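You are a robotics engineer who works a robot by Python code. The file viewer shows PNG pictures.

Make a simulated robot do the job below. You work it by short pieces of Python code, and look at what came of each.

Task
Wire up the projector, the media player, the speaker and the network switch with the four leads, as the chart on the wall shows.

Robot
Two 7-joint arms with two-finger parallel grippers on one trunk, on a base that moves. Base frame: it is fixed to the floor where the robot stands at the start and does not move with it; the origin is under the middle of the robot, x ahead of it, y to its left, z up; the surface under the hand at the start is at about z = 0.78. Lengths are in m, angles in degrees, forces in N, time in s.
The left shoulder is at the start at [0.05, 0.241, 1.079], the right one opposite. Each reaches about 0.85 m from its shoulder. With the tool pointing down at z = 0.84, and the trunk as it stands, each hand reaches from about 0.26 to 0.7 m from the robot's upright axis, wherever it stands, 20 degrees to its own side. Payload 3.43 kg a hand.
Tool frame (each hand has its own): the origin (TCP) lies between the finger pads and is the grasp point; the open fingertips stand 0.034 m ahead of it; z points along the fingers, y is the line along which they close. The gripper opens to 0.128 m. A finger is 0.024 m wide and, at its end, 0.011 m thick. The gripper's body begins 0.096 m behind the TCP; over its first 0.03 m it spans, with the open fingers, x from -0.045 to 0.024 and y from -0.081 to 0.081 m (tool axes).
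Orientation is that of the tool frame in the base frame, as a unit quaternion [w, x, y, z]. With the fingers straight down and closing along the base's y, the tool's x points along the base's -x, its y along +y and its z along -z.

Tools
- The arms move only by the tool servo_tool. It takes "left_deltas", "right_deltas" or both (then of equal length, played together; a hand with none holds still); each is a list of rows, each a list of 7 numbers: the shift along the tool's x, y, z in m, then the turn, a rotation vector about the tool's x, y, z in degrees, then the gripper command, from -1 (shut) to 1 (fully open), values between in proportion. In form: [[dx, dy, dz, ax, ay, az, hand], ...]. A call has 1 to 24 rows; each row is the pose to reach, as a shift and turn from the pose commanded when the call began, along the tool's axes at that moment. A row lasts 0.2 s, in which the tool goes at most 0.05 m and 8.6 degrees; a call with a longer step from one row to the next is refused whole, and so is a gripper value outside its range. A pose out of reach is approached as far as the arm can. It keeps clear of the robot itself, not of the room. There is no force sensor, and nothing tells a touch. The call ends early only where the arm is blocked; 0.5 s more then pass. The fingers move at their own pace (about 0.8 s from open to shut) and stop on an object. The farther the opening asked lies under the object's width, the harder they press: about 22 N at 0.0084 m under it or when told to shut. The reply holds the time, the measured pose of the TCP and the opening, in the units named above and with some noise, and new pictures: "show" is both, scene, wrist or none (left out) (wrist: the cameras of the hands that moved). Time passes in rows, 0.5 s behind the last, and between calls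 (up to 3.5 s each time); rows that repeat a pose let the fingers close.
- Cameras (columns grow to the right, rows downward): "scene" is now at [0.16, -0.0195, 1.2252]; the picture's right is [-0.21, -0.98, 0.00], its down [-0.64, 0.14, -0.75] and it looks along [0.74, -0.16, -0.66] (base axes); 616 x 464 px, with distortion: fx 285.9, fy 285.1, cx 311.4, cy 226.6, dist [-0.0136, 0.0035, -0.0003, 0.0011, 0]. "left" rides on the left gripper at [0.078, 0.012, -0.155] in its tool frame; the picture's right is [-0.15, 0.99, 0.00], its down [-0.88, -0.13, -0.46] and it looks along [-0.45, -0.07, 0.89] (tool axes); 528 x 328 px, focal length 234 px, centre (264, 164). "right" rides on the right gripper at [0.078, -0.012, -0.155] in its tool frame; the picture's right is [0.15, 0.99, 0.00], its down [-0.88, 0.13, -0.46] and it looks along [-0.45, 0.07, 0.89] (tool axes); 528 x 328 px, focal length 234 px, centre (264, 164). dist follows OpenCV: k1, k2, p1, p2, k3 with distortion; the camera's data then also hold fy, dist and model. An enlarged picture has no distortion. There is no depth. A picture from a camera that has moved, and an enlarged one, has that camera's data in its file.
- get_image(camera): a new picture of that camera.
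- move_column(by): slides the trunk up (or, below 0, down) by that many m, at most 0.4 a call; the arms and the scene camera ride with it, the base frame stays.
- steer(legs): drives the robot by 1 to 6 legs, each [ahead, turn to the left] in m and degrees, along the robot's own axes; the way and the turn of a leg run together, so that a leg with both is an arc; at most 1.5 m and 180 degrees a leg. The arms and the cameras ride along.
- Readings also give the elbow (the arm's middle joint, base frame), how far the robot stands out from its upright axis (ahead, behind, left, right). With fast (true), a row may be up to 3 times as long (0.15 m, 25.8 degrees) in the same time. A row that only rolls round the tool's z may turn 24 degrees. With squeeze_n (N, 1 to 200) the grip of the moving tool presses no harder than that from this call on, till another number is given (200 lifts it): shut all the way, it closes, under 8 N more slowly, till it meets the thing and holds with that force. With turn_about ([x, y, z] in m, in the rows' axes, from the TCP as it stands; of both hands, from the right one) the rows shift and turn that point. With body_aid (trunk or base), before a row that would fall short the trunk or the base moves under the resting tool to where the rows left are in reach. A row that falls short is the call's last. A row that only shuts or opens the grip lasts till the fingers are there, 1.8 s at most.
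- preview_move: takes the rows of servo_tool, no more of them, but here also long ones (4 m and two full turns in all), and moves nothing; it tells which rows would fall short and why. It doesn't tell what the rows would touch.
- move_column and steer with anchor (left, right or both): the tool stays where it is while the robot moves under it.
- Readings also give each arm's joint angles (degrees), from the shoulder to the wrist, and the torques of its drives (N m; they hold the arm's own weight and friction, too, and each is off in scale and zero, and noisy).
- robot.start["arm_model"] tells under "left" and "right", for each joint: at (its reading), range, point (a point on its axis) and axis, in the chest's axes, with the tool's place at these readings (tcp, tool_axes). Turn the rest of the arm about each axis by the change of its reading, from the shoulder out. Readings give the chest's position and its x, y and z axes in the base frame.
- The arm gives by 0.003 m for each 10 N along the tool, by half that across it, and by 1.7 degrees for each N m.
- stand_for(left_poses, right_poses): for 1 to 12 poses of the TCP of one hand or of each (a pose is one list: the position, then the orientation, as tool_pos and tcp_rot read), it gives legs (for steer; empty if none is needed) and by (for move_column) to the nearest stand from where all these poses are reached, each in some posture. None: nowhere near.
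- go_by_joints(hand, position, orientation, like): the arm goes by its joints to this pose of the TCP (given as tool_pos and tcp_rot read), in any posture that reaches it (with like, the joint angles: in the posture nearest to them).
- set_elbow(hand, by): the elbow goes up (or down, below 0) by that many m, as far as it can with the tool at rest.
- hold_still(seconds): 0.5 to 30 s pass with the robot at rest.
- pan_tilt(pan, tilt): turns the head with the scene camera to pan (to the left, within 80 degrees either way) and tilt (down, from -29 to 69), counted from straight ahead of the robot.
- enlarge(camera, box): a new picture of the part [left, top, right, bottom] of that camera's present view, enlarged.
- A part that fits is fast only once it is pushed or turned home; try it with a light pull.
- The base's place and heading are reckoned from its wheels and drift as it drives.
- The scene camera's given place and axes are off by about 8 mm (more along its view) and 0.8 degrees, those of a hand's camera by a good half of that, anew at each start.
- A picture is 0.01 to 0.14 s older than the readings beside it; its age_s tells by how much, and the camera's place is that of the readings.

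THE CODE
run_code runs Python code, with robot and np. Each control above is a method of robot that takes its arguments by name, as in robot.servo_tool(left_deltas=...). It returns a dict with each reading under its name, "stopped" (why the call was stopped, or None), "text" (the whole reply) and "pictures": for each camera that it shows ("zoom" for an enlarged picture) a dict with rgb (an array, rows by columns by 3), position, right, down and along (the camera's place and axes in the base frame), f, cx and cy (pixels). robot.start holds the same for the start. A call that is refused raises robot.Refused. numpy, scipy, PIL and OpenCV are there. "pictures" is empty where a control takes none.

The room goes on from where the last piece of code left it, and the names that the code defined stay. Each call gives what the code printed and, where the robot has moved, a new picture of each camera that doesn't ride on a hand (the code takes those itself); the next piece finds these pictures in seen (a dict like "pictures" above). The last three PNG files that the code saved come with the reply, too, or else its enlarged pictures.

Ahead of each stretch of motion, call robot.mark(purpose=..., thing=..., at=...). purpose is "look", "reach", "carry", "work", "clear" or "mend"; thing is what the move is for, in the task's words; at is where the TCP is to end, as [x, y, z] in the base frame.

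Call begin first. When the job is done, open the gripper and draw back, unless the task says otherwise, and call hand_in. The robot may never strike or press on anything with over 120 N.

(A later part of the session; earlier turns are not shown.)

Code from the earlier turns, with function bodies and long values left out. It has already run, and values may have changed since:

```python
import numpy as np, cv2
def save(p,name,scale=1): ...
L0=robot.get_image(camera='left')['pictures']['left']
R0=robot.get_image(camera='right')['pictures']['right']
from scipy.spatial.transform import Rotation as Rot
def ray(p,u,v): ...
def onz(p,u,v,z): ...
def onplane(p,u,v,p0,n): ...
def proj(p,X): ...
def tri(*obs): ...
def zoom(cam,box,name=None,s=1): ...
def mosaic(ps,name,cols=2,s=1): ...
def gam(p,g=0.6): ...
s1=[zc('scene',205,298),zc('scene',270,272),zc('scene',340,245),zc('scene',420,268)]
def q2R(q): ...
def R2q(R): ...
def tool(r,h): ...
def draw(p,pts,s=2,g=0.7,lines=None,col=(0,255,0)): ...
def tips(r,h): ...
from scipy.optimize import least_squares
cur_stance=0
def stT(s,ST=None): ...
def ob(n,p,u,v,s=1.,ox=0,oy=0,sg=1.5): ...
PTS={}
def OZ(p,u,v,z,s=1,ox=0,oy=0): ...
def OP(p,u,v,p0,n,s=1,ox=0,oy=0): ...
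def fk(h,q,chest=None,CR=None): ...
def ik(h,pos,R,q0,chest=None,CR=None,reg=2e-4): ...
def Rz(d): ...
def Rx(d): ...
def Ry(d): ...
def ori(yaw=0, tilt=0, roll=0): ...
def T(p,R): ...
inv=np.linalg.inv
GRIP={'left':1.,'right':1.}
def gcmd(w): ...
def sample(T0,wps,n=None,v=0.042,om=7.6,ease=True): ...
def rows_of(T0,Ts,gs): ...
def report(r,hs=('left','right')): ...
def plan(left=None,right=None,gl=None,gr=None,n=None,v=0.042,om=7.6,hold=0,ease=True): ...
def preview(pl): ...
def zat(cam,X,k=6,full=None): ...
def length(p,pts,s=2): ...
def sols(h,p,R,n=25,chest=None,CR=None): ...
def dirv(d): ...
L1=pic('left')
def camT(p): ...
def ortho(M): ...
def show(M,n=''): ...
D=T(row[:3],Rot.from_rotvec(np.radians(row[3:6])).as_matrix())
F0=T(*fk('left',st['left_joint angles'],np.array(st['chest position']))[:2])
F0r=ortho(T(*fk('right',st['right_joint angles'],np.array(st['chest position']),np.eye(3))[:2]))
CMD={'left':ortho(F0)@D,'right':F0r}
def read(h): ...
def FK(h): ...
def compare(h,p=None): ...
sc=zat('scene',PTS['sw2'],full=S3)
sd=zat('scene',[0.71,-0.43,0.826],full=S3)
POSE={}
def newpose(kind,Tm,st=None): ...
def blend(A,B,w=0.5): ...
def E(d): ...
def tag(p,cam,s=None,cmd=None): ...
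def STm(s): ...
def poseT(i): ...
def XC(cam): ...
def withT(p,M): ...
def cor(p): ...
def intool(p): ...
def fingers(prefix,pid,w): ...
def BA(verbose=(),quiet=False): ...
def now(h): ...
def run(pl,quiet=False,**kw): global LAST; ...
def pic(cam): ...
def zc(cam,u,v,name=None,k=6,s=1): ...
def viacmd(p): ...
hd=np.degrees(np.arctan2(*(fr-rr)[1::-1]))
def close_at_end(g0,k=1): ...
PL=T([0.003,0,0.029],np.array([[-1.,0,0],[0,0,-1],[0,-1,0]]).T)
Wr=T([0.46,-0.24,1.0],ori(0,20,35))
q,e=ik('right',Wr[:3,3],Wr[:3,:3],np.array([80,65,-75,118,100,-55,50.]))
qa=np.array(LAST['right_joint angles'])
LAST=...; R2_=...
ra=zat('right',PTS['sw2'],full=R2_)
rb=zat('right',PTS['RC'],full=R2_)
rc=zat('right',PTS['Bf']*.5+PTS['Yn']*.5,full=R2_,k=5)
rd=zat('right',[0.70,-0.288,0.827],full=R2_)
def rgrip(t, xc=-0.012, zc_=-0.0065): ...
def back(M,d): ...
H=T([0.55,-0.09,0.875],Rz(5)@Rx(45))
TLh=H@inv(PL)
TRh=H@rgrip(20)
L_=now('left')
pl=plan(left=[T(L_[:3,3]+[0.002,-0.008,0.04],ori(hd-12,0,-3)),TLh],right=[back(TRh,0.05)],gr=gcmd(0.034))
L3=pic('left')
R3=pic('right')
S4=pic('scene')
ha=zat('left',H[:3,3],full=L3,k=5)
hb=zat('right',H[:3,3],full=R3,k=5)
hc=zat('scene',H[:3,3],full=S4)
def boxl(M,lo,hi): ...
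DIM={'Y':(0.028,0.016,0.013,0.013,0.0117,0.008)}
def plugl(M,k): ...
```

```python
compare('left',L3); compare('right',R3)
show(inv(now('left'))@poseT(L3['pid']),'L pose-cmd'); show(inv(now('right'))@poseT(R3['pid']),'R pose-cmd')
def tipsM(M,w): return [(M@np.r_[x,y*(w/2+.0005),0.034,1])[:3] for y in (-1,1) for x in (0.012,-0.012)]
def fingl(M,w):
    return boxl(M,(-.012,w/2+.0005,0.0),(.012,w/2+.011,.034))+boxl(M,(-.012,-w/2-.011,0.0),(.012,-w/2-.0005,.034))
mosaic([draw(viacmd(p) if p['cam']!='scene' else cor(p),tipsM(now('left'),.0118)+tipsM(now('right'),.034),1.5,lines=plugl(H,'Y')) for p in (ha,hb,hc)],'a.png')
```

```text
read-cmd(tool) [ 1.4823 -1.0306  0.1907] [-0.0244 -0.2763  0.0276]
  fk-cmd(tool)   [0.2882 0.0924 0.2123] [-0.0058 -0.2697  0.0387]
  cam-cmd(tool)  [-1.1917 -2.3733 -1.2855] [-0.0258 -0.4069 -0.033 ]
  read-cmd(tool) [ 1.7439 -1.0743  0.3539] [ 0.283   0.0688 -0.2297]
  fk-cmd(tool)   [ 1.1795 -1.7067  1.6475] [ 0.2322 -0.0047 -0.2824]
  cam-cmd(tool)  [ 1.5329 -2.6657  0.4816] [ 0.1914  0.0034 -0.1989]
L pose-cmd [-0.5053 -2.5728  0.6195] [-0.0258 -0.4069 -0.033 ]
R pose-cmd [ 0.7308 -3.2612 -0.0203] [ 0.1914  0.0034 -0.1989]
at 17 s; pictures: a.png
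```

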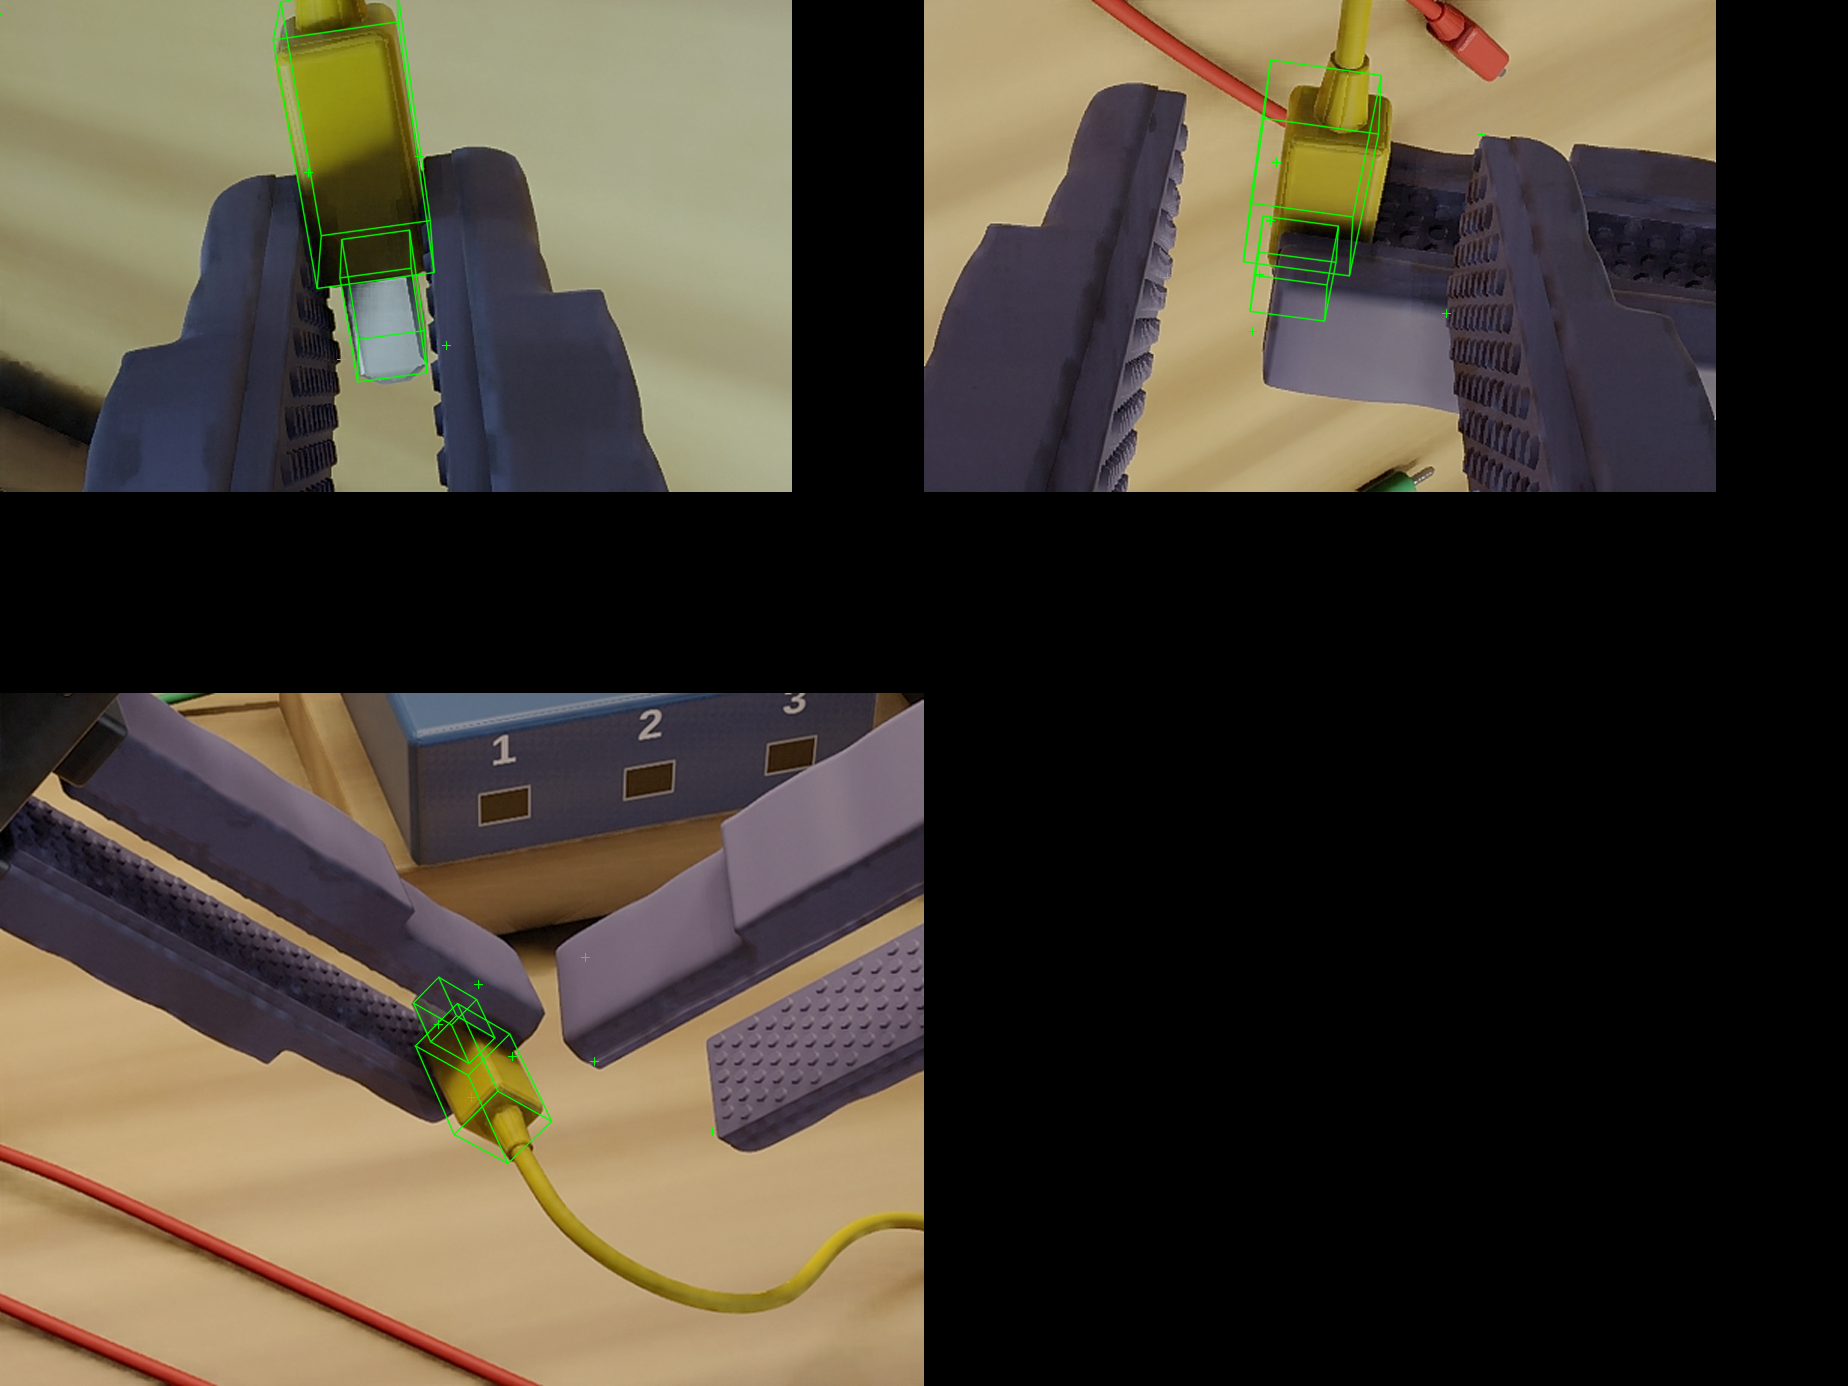

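```python
def avg(Ms,ws):
    A=Ms[0]; d=sum(w*np.r_[(inv(A)@M)[:3,3],Rot.from_matrix((inv(A)@M)[:3,:3]).as_rotvec()] for M,w in zip(Ms,ws))/sum(ws); return A@E(d)
def est(h): return avg([FK(h),read(h),CMD[h]],[.6,.2,.2])
def vec(*a): return E(np.r_[np.array(a[:3])/1000,np.radians(a[3:])])
POSE[L0['pid']]['T']=ortho(F0); POSE[R0['pid']]['T']=F0r
POSE[L1['pid']]['T']=ortho(F0)@D@vec(0.15,0.3,-0.3,0.11,-0.12,0.01)
POSE[R2_['pid']]['T']=Wr@vec(0.2,0.0,-0.1,-0.15,-0.23,0.25)
for q in POSE.values(): q['d']=np.zeros(6)
for h in ('left','right'): CMD[h]=avg([FK(h),read(h),CMD[h]],[.7,.2,.1])
def tag(p,cam,s=None):
    p['cam']=cam; p['st']=cur_stance if s is None else s
    p['pid']=newpose(cam,ortho(camT(p)) if cam=='scene' else CMD[cam].copy(),p['st']); return p
for p in (L3,ha): tag(p,'left')
for p in (R3,hb): tag(p,'right')
fingers('ub',hb['pid'],0.034); ob('ub0',hb,1186,93,1.5,924); ob('ub2',hb,1481,137,1.5,924)
ob('ub0',hc,718,1137,1.5,0,693); ob('ub1',hc,706,1041,1.5,0,693); ob('ub2',hc,601,1067,1.5,0,693)
BA(['sw1','sw2','sw3','LAN','V1','V2','RC','RA','Bn','Bf','Yn','boardFL','ub0','ub1','ub2','tr0','tl0','ua0'])
for i,q in POSE.items():
    if np.any(q['d']): print(i,q['kind'],q['d'][:3]*1000,np.degrees(q['d'][3:]))
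H=now('left')@PL
mosaic([draw(viacmd(p) if p['cam']!='scene' else cor(p),tipsM(now('left'),.0118)+tipsM(now('right'),.034),1.5,lines=plugl(H,'Y')) for p in (ha,hb,hc)],'a.png')
```

```text
scene [-6.0701 -1.747  -4.7221] [ 0.4151 -1.3146  0.3108]
left [-0.8707  2.1769 -1.6394] [-0.1603  0.1571 -0.1297]
right [ 1.8836 -0.3295 -8.5615] [ 0.125  -0.469   0.0077]
tl0 [0.4199 0.027  1.0558] [0.5 0.4 0.5] l0.5 s0.2
tr0 [ 0.3754 -0.3939  1.0412] [0.5 0.5 0.5] r0.4 s0.8
Yn [0.4849 0.0033 0.7941] [0.5 0.4 0.8] s1.8 l1.4 r0.7 s0.9 l0.2 s0.2 r1.3
RA [0.6452 0.0321 0.797 ] [0.9 0.7 1.3] s1.2 l0.6 s1.0 l0.6 r1.3
RC [0.6177 0.0607 0.7927] [0.8 0.7 1.2] s0.9 l0.2 s0.8 l0.3 r0.2
Bn [0.4777 0.1585 0.8022] [0.7 0.7 1.2] l0.2 r0.8 s1.5 s0.8 r0.9
Bf [0.5131 0.1408 0.8026] [0.7 0.7 1.2] l0.3 r0.3 s1.3 s0.1 r0.7
sw1 [ 0.6902 -0.1297  0.8285] [1.2 0.6 1.2] s0.4 l0.3 s0.5 s0.5 r0.0
sw2 [ 0.6923 -0.1694  0.8289] [1.3 0.6 1.3] s0.6 l0.8 s0.5 s0.4 r0.4
sw3 [ 0.6948 -0.2091  0.8287] [1.5 0.6 1.4] s0.4 s0.5 s0.4 r0.1
V1 [ 0.7127 -0.4781  0.8287] [3.4 2.9 2.8] s0.2 s1.3 l0.8 s0.5
V2 [ 0.7137 -0.5277  0.8298] [3.8 3.8 3.1] s0.2 l0.1 s0.0
boardFL [ 0.6939 -0.0953  0.7812] [1.3 0.6 1.5] s1.6 l1.7 s0.5 r1.1
ua0 [0.5368 0.0188 0.8321] [0.5 0.5 0.5] l1.0
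LAN [ 0.7    -0.2886  0.8285] [1.9 0.7 1.6] r0.1 s0.4 s0.5
ub0 [ 0.501  -0.1302  0.8833] [0.5 0.4 0.5] r0.6 s0.8
ub2 [ 0.4989 -0.1055  0.9082] [0.5 0.4 0.5] r0.5 s1.4
ub1 [ 0.5238 -0.1339  0.8891] [0.5 0.4 0.5] s2.1
0 scene [ 0.0416 -0.0268  0.0155] [0.0042 0.0104 0.0033]
1 scene [-0.0392  0.0024  0.028 ] [-0.0102 -0.0192  0.0072]
3 scene [-0.0126  0.0211 -0.0477] [ 0.0072  0.0052 -0.0096]
4 left [-0.0389  0.014  -0.0488] [0.0002 0.0047 0.011 ]
5 left [-0.4217  0.0265  0.0653] [-0.0059 -0.0085 -0.0083]
6 right [0.1077 0.2252 0.2073] [0.0109 0.0116 0.0093]
8 right [-0.2138 -0.1007 -0.1473] [ 0.0126 -0.0103 -0.006 ]
12 right [-0.0537 -0.2259 -0.3373] [-0.      0.0023  0.0055]
at 17 s; pictures: a.png
```

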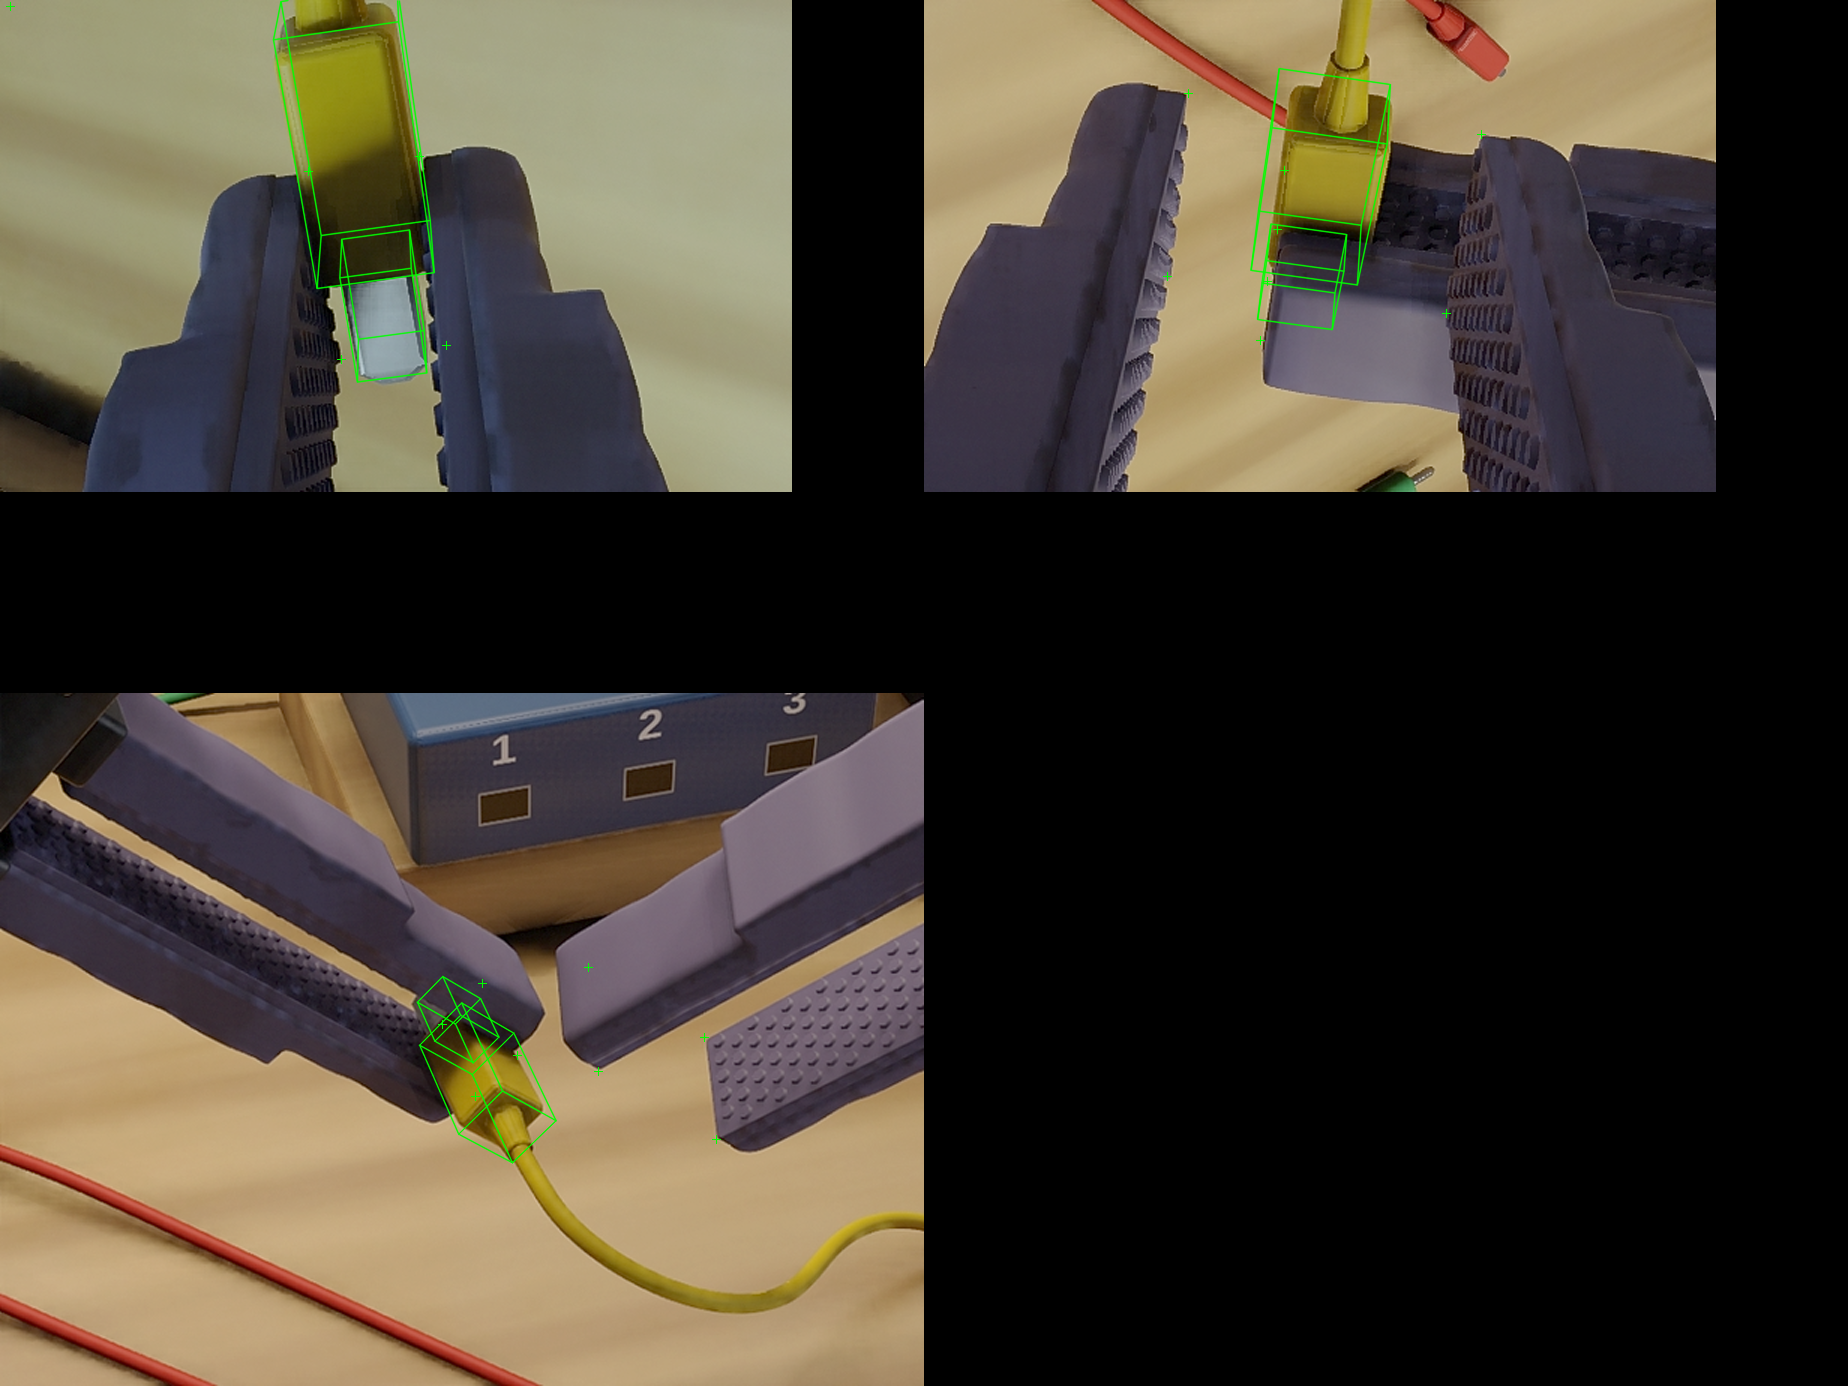

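```python
ZT=0.779
DIM['Y']=(0.027,0.015,0.013,0.0138,0.0117,0.008)
def run(pl,quiet=False,keep=False,**kw):
    global LAST
    n=len(next(iter(pl.values()))[2]); S=inv(STm(cur_stance))
    for a in range(0,n,24):
        args={h+'_deltas':rows_of(now(h),x[0][a:a+24],x[1][a:a+24]) for h,x in pl.items()}
        r=robot.servo_tool(show='none',**args,**kw); LAST=r
        for h,x in pl.items(): CMD[h]=S@x[0][min(a+23,n-1)]; GRIP[h]=x[1][min(a+23,n-1)]
        if r['stopped']: break
    print('t',r.get('time_s'),'rows',n,'stopped',r['stopped'])
    for h in pl:
        print(' ',h,r[h+'_tool_pos'],'w',r[h+'_grip_width'],'q',r[h+'_joint angles'],'tq',r[h+'_joint torques'])
        if not quiet: compare(h)
        if not keep: CMD[h]=est(h)
    if r['stopped'] or 'short' in r['text']: print('!!!!',r['text'])
    return r
H=H@T([0,0.0007,0],np.eye(3)); TRh=H@rgrip(20,-0.0115)
robot.mark(purpose='reach',thing='yellow lead, first plug (pass to right hand)',at=[float(x) for x in TRh[:3,3]])
run(plan(right=[TRh],v=0.025,hold=2,gr=close_at_end(GRIP['right'])))
def three(X,k=5,M=None,kind=None,name='a.png',g=.7,cams=('left','right','scene')):
    out={}
    for c in cams: out[c]=zat(c,X,k=(6 if c=='scene' else k))
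    ims=[draw(cor(p),None,1.5 if c!='scene' else 1.25,g=g,lines=plugl(M,kind) if M is not None else None) for c,p in out.items()]
    mosaic(ims,name); return out
v=three(H[:3,3])
```

```text
t 19.2 rows 5 stopped None
  right [0.516, -0.1092, 0.8912] w 0.014 q [72.4, 54.8, -73.2, 105.2, 100.1, -49.5, 45.2] tq [13.34, 2.25, 8.52, 1.42, 0.24, 0.72, 0.0]
  read-cmd(tool) [ 0.2178 -0.3217 -1.5947] [0.0367 0.1545 0.1975]
  fk-cmd(tool)   [ 0.1884  0.6727 -0.2054] [-0.1906  0.149   0.0594]
at 19 s; pictures: scene, a.png
```

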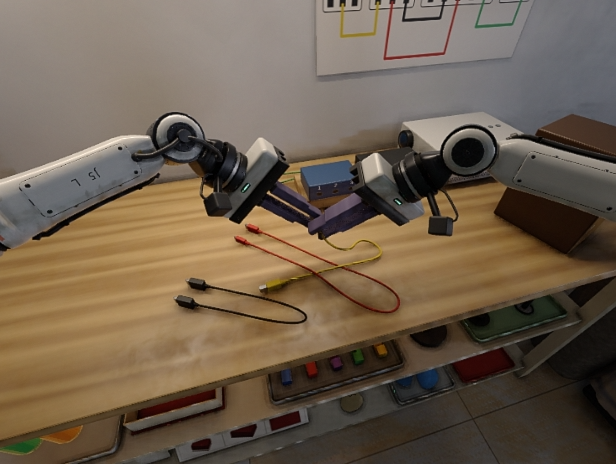

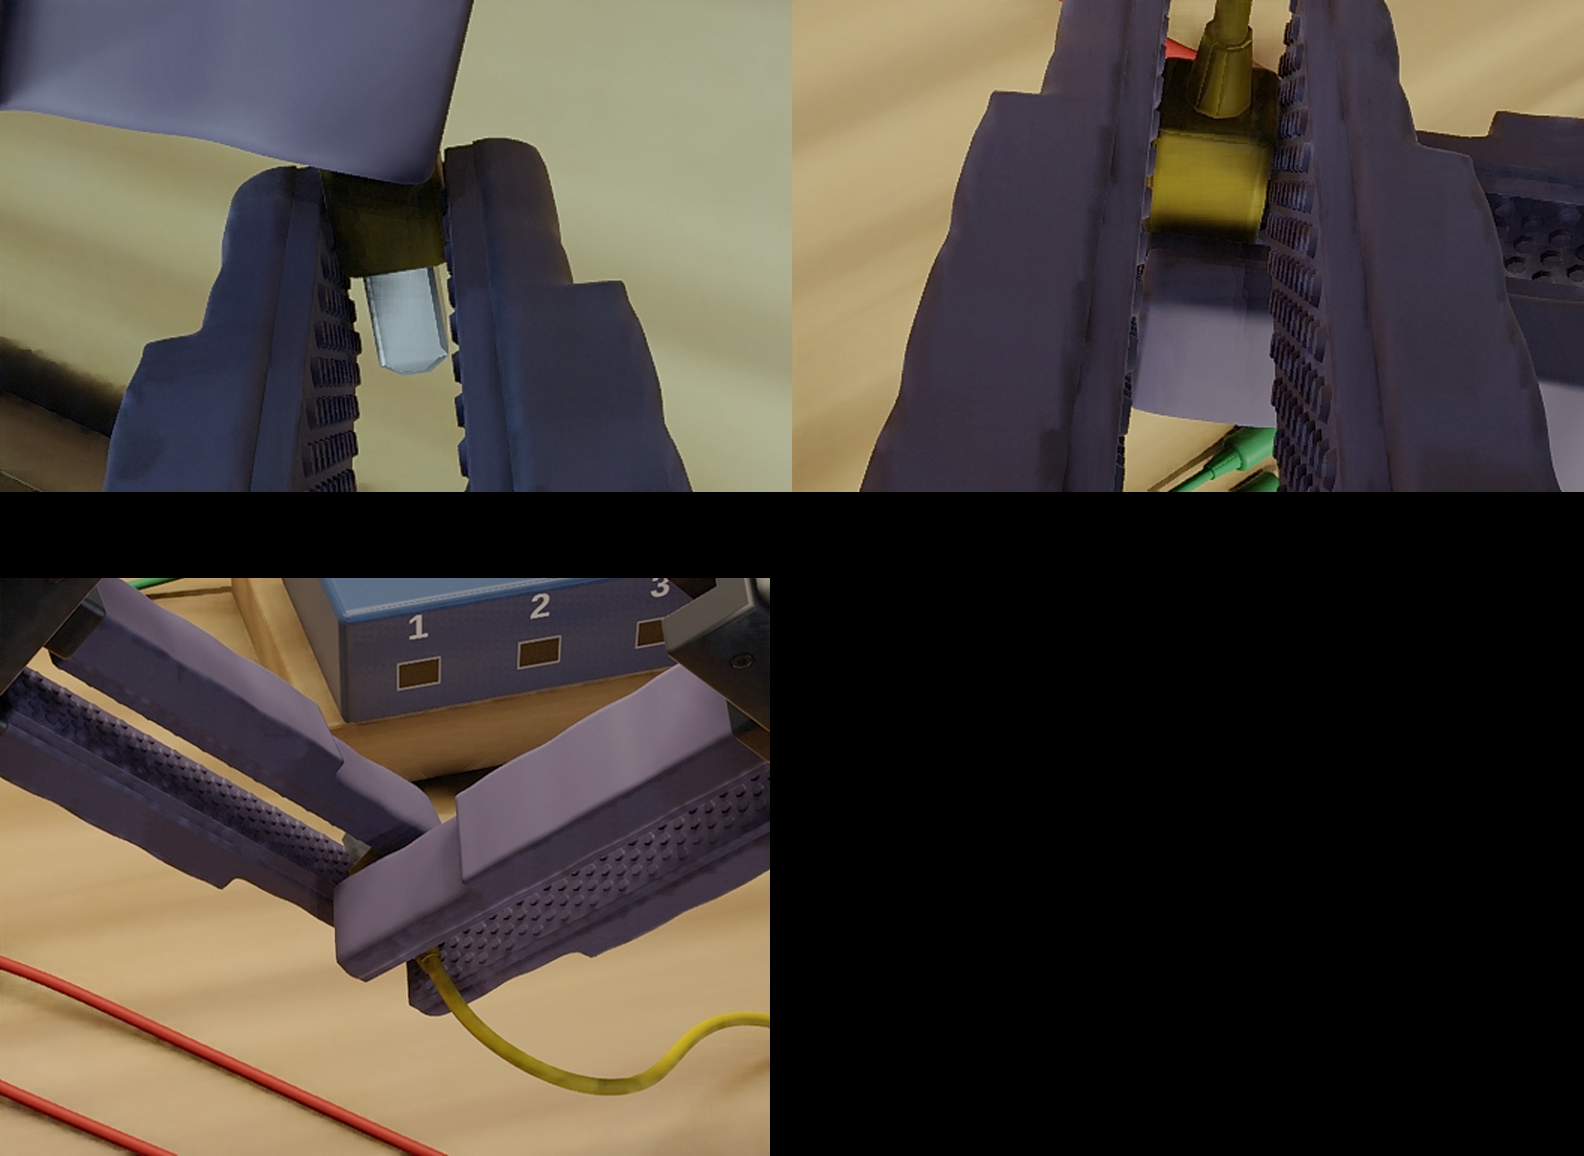

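```python
PR=inv(now('right'))@H; PR[1,3]=0
show(inv(PR)@inv(rgrip(20,-0.0115)))
a_=PTS['sw3']-PTS['sw1']; print('switch heading',np.degrees(np.arctan2(a_[0],-a_[1])), 'row',np.degrees(np.arctan2(*( (PTS['LAN']-PTS['sw1'])[[0,1]]*[1,-1]))))
SH=3.4
def sock(n,hd): return T(PTS[n],Rz(hd))
def at_sock(S,gap,k): return S@T([-DIM[k][3]-gap,0,0],np.eye(3))   # plug frame with its tip gap before the face
def xyz(M): return [float(x) for x in M[:3,3]]
robot.mark(purpose='clear',thing='yellow lead, first plug (pass to right hand)',at=xyz(back(now('left'),0.04)))
g0=gcmd(0.026)
L_=now('left')
pl={'left':([L_,back(L_,0.02),back(L_,0.045)],[g0]*3,[0]*3)}
run(pl,quiet=True)
TR=at_sock(sock('sw2',SH),0.012,'Y')@inv(PR)
VL=T([0.66,-0.035,0.885],ori(0,8,-55))
robot.mark(purpose='carry',thing='yellow lead to network switch 2',at=xyz(TR))
mid=blend(now('right'),TR,0.6); mid[:3,3]+=[-0.015,-0.012,0.0]
pl=plan(left=[VL],right=[mid,TR],v=0.03)
preview(pl); run(pl)
Pm=now('right')@PR
v=three((Pm@[0.012,0,0,1])[:3],k=6,M=Pm,kind='Y')
```

```text
[-0.3435 -0.0004  0.289 ] [ 0.1263  0.1203 -0.034 ]
switch heading 3.358571547489957 row 3.5278290791794635
t 20.7 rows 3 stopped None
  left [0.5477, -0.0372, 0.9285] w 0.0264 q [87.8, 25.4, -82.7, 78.9, -67.1, 58.0, -128.2] tq [15.93, 0.68, 8.96, 0.12, 0.59, -0.51, -0.03]
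7 rows: every row is in reach
t 22.6 rows 7 stopped None
  left [0.6589, -0.0367, 0.8842] w 0.0264 q [78.3, 10.1, -72.8, 39.3, -59.9, 60.8, -161.7] tq [19.21, 0.2, 5.76, 1.75, 0.72, -0.37, 0.0]
  read-cmd(tool) [ 1.347  -0.3198  1.6803] [-0.0803  0.3014 -0.1255]
  fk-cmd(tool)   [0.976  1.1974 1.0515] [-0.0363  0.3081 -0.2587]
  right [0.6316, -0.1735, 0.8497] w 0.014 q [87.7, 30.0, -87.4, 75.8, 73.9, -76.4, 43.8] tq [18.13, -0.67, 7.59, 0.7, -0.33, 0.12, -0.01]
  read-cmd(tool) [ 0.5748 -0.4856  0.7101] [ 0.3521 -0.0563 -0.0942]
  fk-cmd(tool)   [ 0.4379 -0.4372 -0.1172] [ 0.286  -0.0919 -0.1893]
at 23 s; pictures: scene, a.png
```

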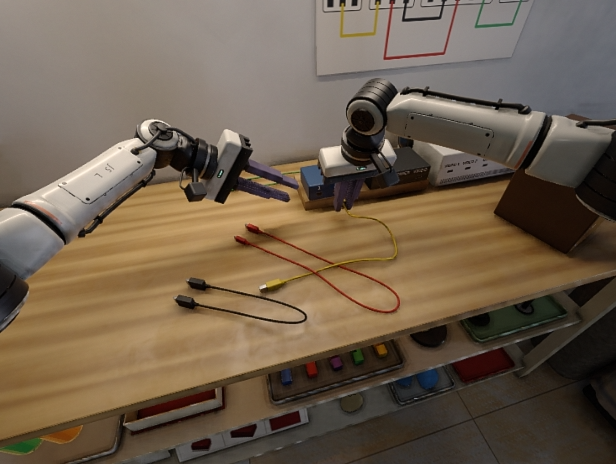

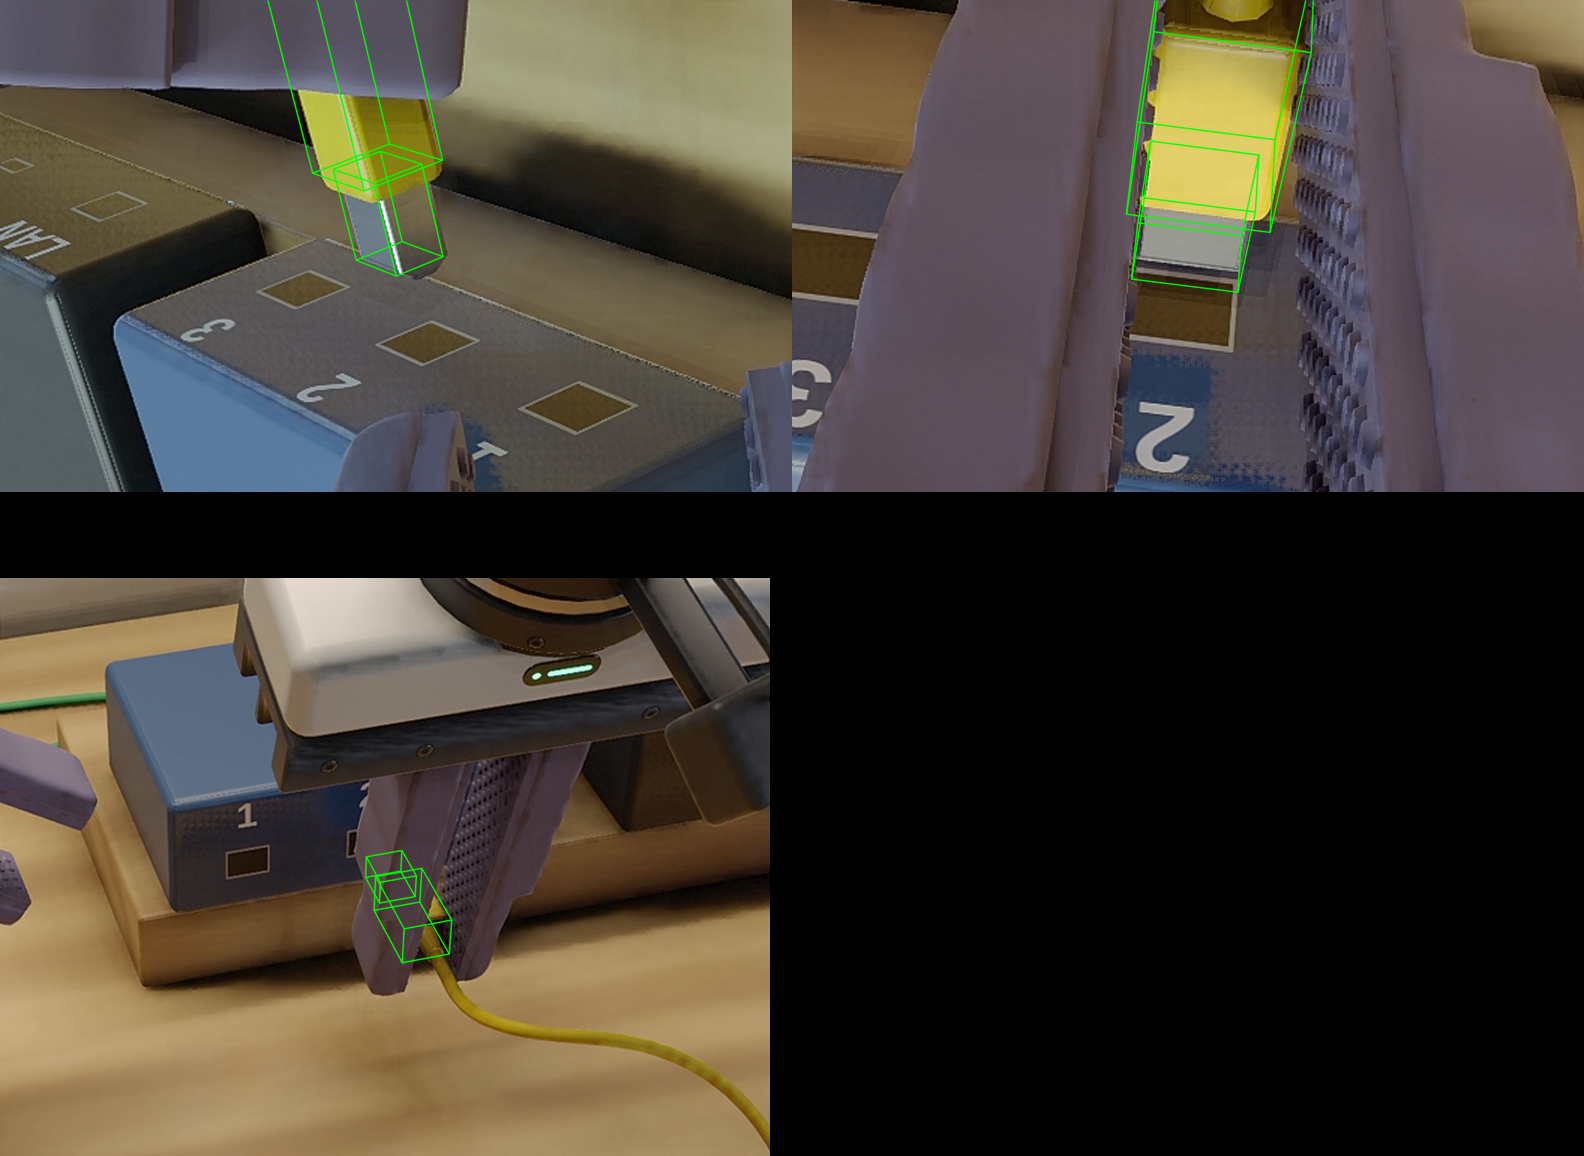

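```python
def crop(p,X,w=160,h=160,s=5,off=(0,0)):
    u,v=proj(cor(p),X); l=int(round(u+off[0]-w/2)); t=int(round(v+off[1]-h/2))
    H_,W_=p['rgb'].shape[:2]; l=min(max(l,0),W_-w); t=min(max(t,0),H_-h)
    q=dict(p); q['rgb']=cv2.resize(p['rgb'][t:t+h,l:l+w],None,fx=s,fy=s,interpolation=cv2.INTER_CUBIC)
    q['f']=p['f']*s; q['cx']=(p['cx']-l)*s; q['cy']=(p['cy']-t)*s; return q
def stretch(a):
    a=a.astype(float); lo,hi=np.percentile(a,0.5),np.percentile(a,99.5); return (255*np.clip((a-lo)/(hi-lo),0,1)**0.65).astype(np.uint8)
def view2(cs,name,lines=None,pts=None):
    ims=[]
    for c in cs:
        q=cor(c); q['rgb']=stretch(c['rgb']); ims.append(draw(q,pts,1,1,lines))
    mosaic(ims,name,cols=len(cs) if len(cs)<4 else 2)
Xm=(Pm@[0.012,0,0,1])[:3]
cl=crop(v['left'],Xm,200,200,4); cr=crop(v['right'],Xm,200,200,4,off=(0,-20))
view2([cl,cr],'a.png')
```

```text
at 23 s; pictures: a.png
```

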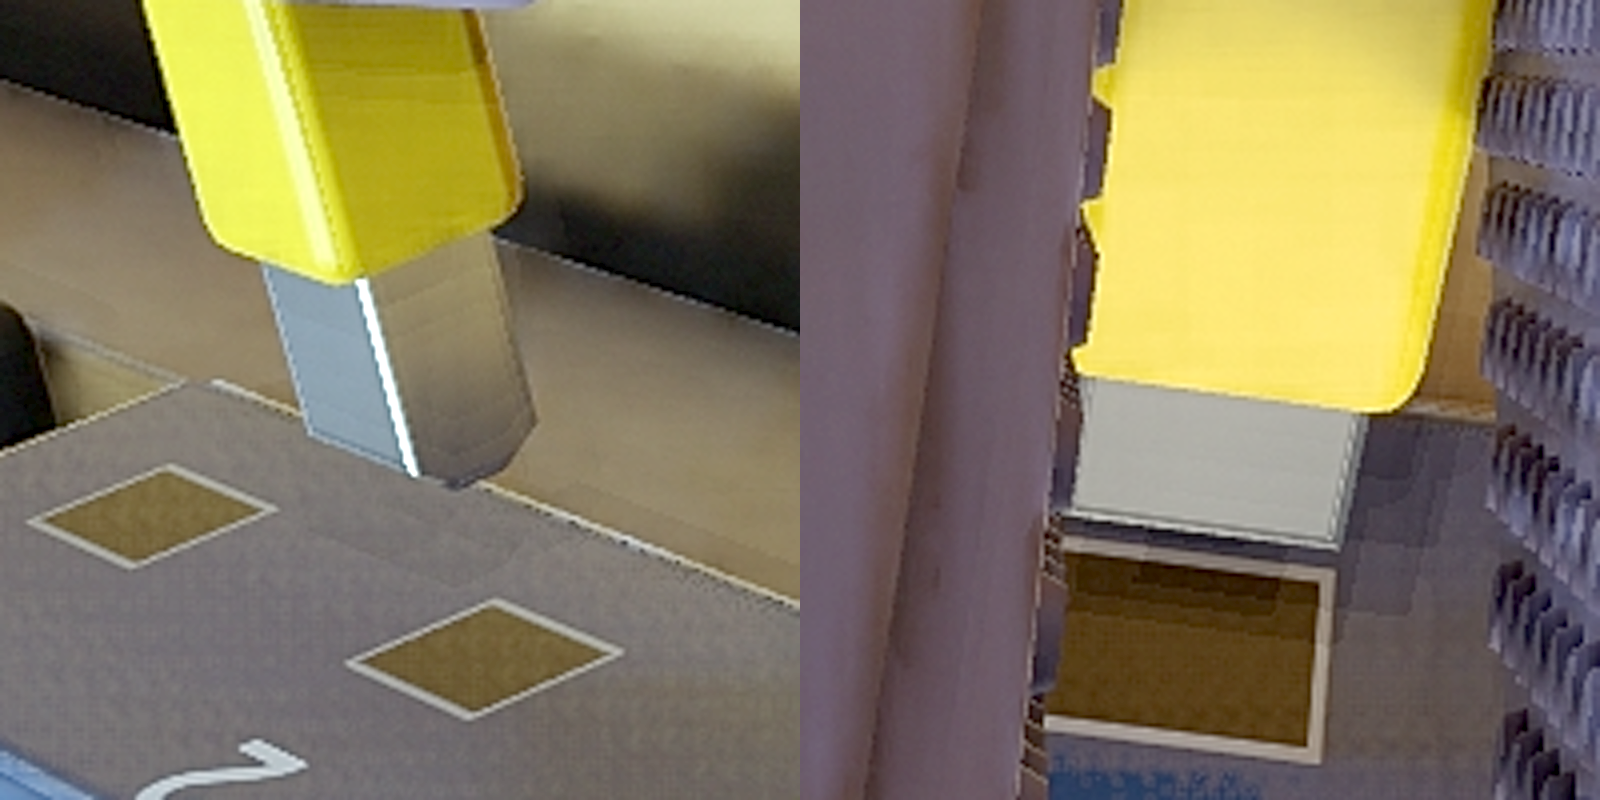

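```python
ob('sw2',cl,484.75,657.75,sg=4); ob('sw3',cl,151.25,515.75,sg=4); ob('sw1',v['left'],578,408,1.5); ob('LAN',v['left'],109,207,1.5); ob('POWER',v['left'],17,165,1.5)
ob('POWER',sd,910,911,1.25,770,578); ob('POWER',s1[1],943,241,1,616); ob('VIDEO',sd,1045,887,1.25,770,578); ob('VIDEO',s1[1],1036,197,1,616)
BA(['sw1','sw2','sw3','LAN','POWER','VIDEO','V1','V2'])
def relfit(S,PR,feats,dims,dsig,h='right',psig=(1.5,.4,1.5,.5,1.5,.6),verbose=True):
    """feats: (pic,'S'|'P',a,b,u,v): a,b functions of dims giving local points; b None: point feature"""
    cams=sorted({f_[0]['pid'] for f_ in feats}); keys=list(dims); Th=now(h)
    own=[f_[0]['pid'] for f_ in feats if f_[0]['cam']==h][0]
    base={f_[0]['pid']:(poseT(f_[0]['pid']),XC(f_[0]['cam'])) for f_ in feats}
    sc_=np.r_[[1e-3]*3,[np.pi/180]*3]
    def un(x):
        d={k:dims[k]+x[12+6*len(cams)+i]*1e-3 for i,k in enumerate(keys)}
        W={c:base[c][0]@E(x[12+6*i:18+6*i]*sc_) for i,c in enumerate(cams)}
        return S@E(x[:6]*sc_),PR@E(x[6:12]*sc_),W,d
    def f(x):
        S_,PR_,W,d=un(x); P_=W[own]@PR_; r=[]
        for p,kind,a,b,u,v_ in feats:
            c=withT(p,W[p['pid']]@base[p['pid']][1]); M=S_ if kind=='S' else P_; sg=p['f']/1400*0.9
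            ua=proj(c,(M@np.r_[eval(a,{},d),1])[:3])
            if b is None: r+=list((ua-[u,v_])/sg)
            else:
                ub=proj(c,(M@np.r_[eval(b,{},d),1])[:3]); t=(ub-ua)/np.linalg.norm(ub-ua); e=np.array([u,v_])-ua; r.append((t[0]*e[1]-t[1]*e[0])/sg)
        return np.r_[r,x[:6]/[1,1,1,.2,.2,.4],x[6:12]/psig,x[12:12+6*len(cams)]/np.tile([.8,.8,.8,.15,.15,.15],len(cams)),x[12+6*len(cams):]/[dsig[k] for k in keys]]
    n=12+6*len(cams)+len(keys); sol=least_squares(f,np.zeros(n),loss='soft_l1',f_scale=2,diff_step=None)
    S_,PR_,W,d=un(sol.x)
    def g(x):
        S_,PR_,W,d=un(x); M=inv(S_)@W[own]@PR_@T([d['s'],0,0],np.eye(3)); return np.r_[M[:3,3]*1000,np.degrees(Rot.from_matrix(M[:3,:3]).as_rotvec())]
    J=np.array([(g(sol.x+1e-3*e)-g(sol.x))/1e-3 for e in np.eye(n)]).T; C=J@np.linalg.inv(sol.jac.T@sol.jac)@J.T
    if verbose:
        print('res',sol.fun[:len(sol.fun)-n].round(1)); print({k:round(d[k]*1000,2) for k in d}); print('PR change',sol.x[6:12].round(2),'S change',sol.x[:6].round(2))
        print('shoulder in socket frame',g(sol.x).round(2),'+-',np.sqrt(np.diag(C)).round(2))
    Snew=Th@inv(W[own])@S_    # socket, placed so that the hand is at now(h)
    return Snew,PR_,d,W
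def F(p,kind,a,u,v,b=None,ox=0): return (p,kind,a,b,u-ox,v)
feats=[F(cl,'P','(s,-w/2,h/2)',308,435),F(cl,'P','(s,w/2,h/2)',415,476),F(cl,'P','(s,w/2,-h/2)',537,420),
 F(cl,'P','(0,-w/2,h/2)',264,268,'(s,-w/2,h/2)'),F(cl,'P','(0,w/2,h/2)',361,282,'(s,w/2,h/2)'),F(cl,'P','(0,w/2,-h/2)',490,235,'(s,w/2,-h/2)'),
 F(cl,'S','(0,-a/2,b/2)',345,662),F(cl,'S','(0,a/2,b/2)',470,719),F(cl,'S','(0,a/2,-b/2)',626,652),F(cl,'S','(0,-a/2,-b/2)',498,598),
 F(cr,'S','(0,a/2,-b/2)',1336,570,ox=800),F(cr,'S','(0,a/2,b/2)',1323,765,ox=800),F(cr,'S','(0,a/2,-b/2)',1070,537,'(0,-a/2,-b/2)',ox=800),F(cr,'S','(0,a/2,b/2)',1047,729,'(0,-a/2,b/2)',ox=800),
 F(cr,'P','(s,w/2,h/2)',1340,549,ox=800),F(cr,'P','(s,-w/2,h/2)',1069,514,ox=800),F(cr,'P','(0,-w/2,h/2)',1083,380,'(s,-w/2,h/2)',ox=800),F(cr,'P','(0,w/2,h/2)',1366,418,'(s,w/2,h/2)',ox=800),
 F(cr,'P','(0,-.007,Hb/2)',1100,378,'(0,.007,Hb/2)',ox=800),F(cr,'P','(0,-.007,Hb/2)',1370,412,'(0,.007,Hb/2)',ox=800),
 F(cl,'P','(0,-.007,Hb/2)',265,261,'(0,.007,Hb/2)')]
dY=dict(s=0.012,w=0.0117,h=0.008,a=0.0145,b=0.0105,Hb=0.0122); sY=dict(s=1,w=.4,h=.3,a=1,b=1,Hb=.4)
Sn,PRn,dn,W=relfit(sock('sw2',SH),PR,feats,dY,sY)
```

```text
scene [-5.7653 -2.0375 -4.5887] [ 0.3699 -1.3659  0.2852]
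left [-1.1088  2.2668 -1.6454] [-0.134   0.2165 -0.1524]
right [ 2.0303 -0.2205 -8.6365] [ 0.1513 -0.5062  0.0001]
sw1 [ 0.6909 -0.1295  0.8277] [0.7 0.5 0.7] s0.5 l0.3 s0.5 s0.5 r0.1 l0.1
sw2 [ 0.6934 -0.1693  0.8276] [0.7 0.6 0.6] s0.8 l1.2 s0.4 s0.2 r0.3 l0.9
sw3 [ 0.696  -0.2091  0.8277] [0.7 0.6 0.7] s0.5 s0.6 s0.4 r0.3 l0.5
V1 [ 0.7139 -0.4785  0.8276] [3.3 2.9 2.6] s0.2 s1.4 l1.0 s0.5
V2 [ 0.7148 -0.5279  0.8288] [3.6 3.7 2.9] s0.2 l0.2 s0.1
LAN [ 0.7013 -0.2888  0.8275] [0.9 0.7 0.8] r0.2 s0.1 s0.9 l0.8
POWER [ 0.7048 -0.3387  0.8272] [1.1 1.  0.9] l0.5 s0.5 s0.1
VIDEO [ 0.7109 -0.3906  0.8255] [10.3  6.6  7.7] s0.1 s0.1
res [ 0.4  0.1 -0.5 -0.3 -0.1  0.2 -0.1  0.3  0.1 -0.3  0.3 -0.2  0.3  0.3 -0.2  0.1 -0.2  0.1  0.5 -0.1 -0.4  0.1 -0.2 -0.1 -0.1 -1.2  0.2  0.5  0.4
 -0.1  0.1  0.1]
{'s': np.float64(11.7), 'w': np.float64(11.35), 'h': np.float64(7.99), 'a': np.float64(13.93), 'b': np.float64(10.42), 'Hb': np.float64(12.23)}
PR change [ 0.41  0.18 -1.24  0.02  1.19  0.31] S change [-0.5  -0.21 -0.38 -0.01  0.    0.02]
shoulder in socket frame [-13.76   0.11   0.47  -0.24   1.1    0.33] +- [0.18 0.26 0.18 0.47 0.78 0.6 ]
at 23 s; pictures: none, as the robot has not moved
```

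```python
PR=PRn; SK=Sn
def line(S,PR,xs,dy=0,dz=0): return [S@T([x,dy,dz],np.eye(3))@inv(PR) for x in xs]
def runT(h,Ts,gs=None,**kw):
    gs=gs or [GRIP[h]]*len(Ts); return run({h:(Ts,gs,[0]*len(Ts))},**kw)
Ts=line(SK,PR,[-0.020,-0.015,-0.012,-0.009,-0.006,-0.003,-0.0005,0.001])
robot.mark(purpose='work',thing='yellow lead into network switch 2',at=xyz(Ts[-1]))
runT('right',Ts,keep=True)
def look2(X,name='a.png',cams=('left','right'),w=200,s=4,off=(0,0)):
    vs={c:zat(c,X) for c in cams}; cs=[crop(vs[c],X,w,w,s,off) for c in cams]; view2(cs,name); return vs,cs
def tagnow(h):
    pass
vs,cs=look2(SK[:3,3],w=260,s=3)
sw_=zat('scene',PTS['sw2']); save(draw(cor(sw_),[PTS['sw1'],PTS['boardFL']],1.5),'b.png')
```

```text
t 24.5 rows 8 stopped None
  right [0.6531, -0.1731, 0.8498] w 0.014 q [87.3, 26.4, -86.6, 68.3, 74.2, -75.5, 40.4] tq [19.27, -1.5, 8.28, -0.55, -1.54, 2.53, -0.13]
  read-cmd(tool) [ 3.9058 -1.0935 -2.3792] [0.0011 0.7556 0.2692]
  fk-cmd(tool)   [ 3.5404  0.5246 -3.228 ] [-0.0051  0.864   0.1711]
at 24 s; pictures: scene, a.png, b.png
```

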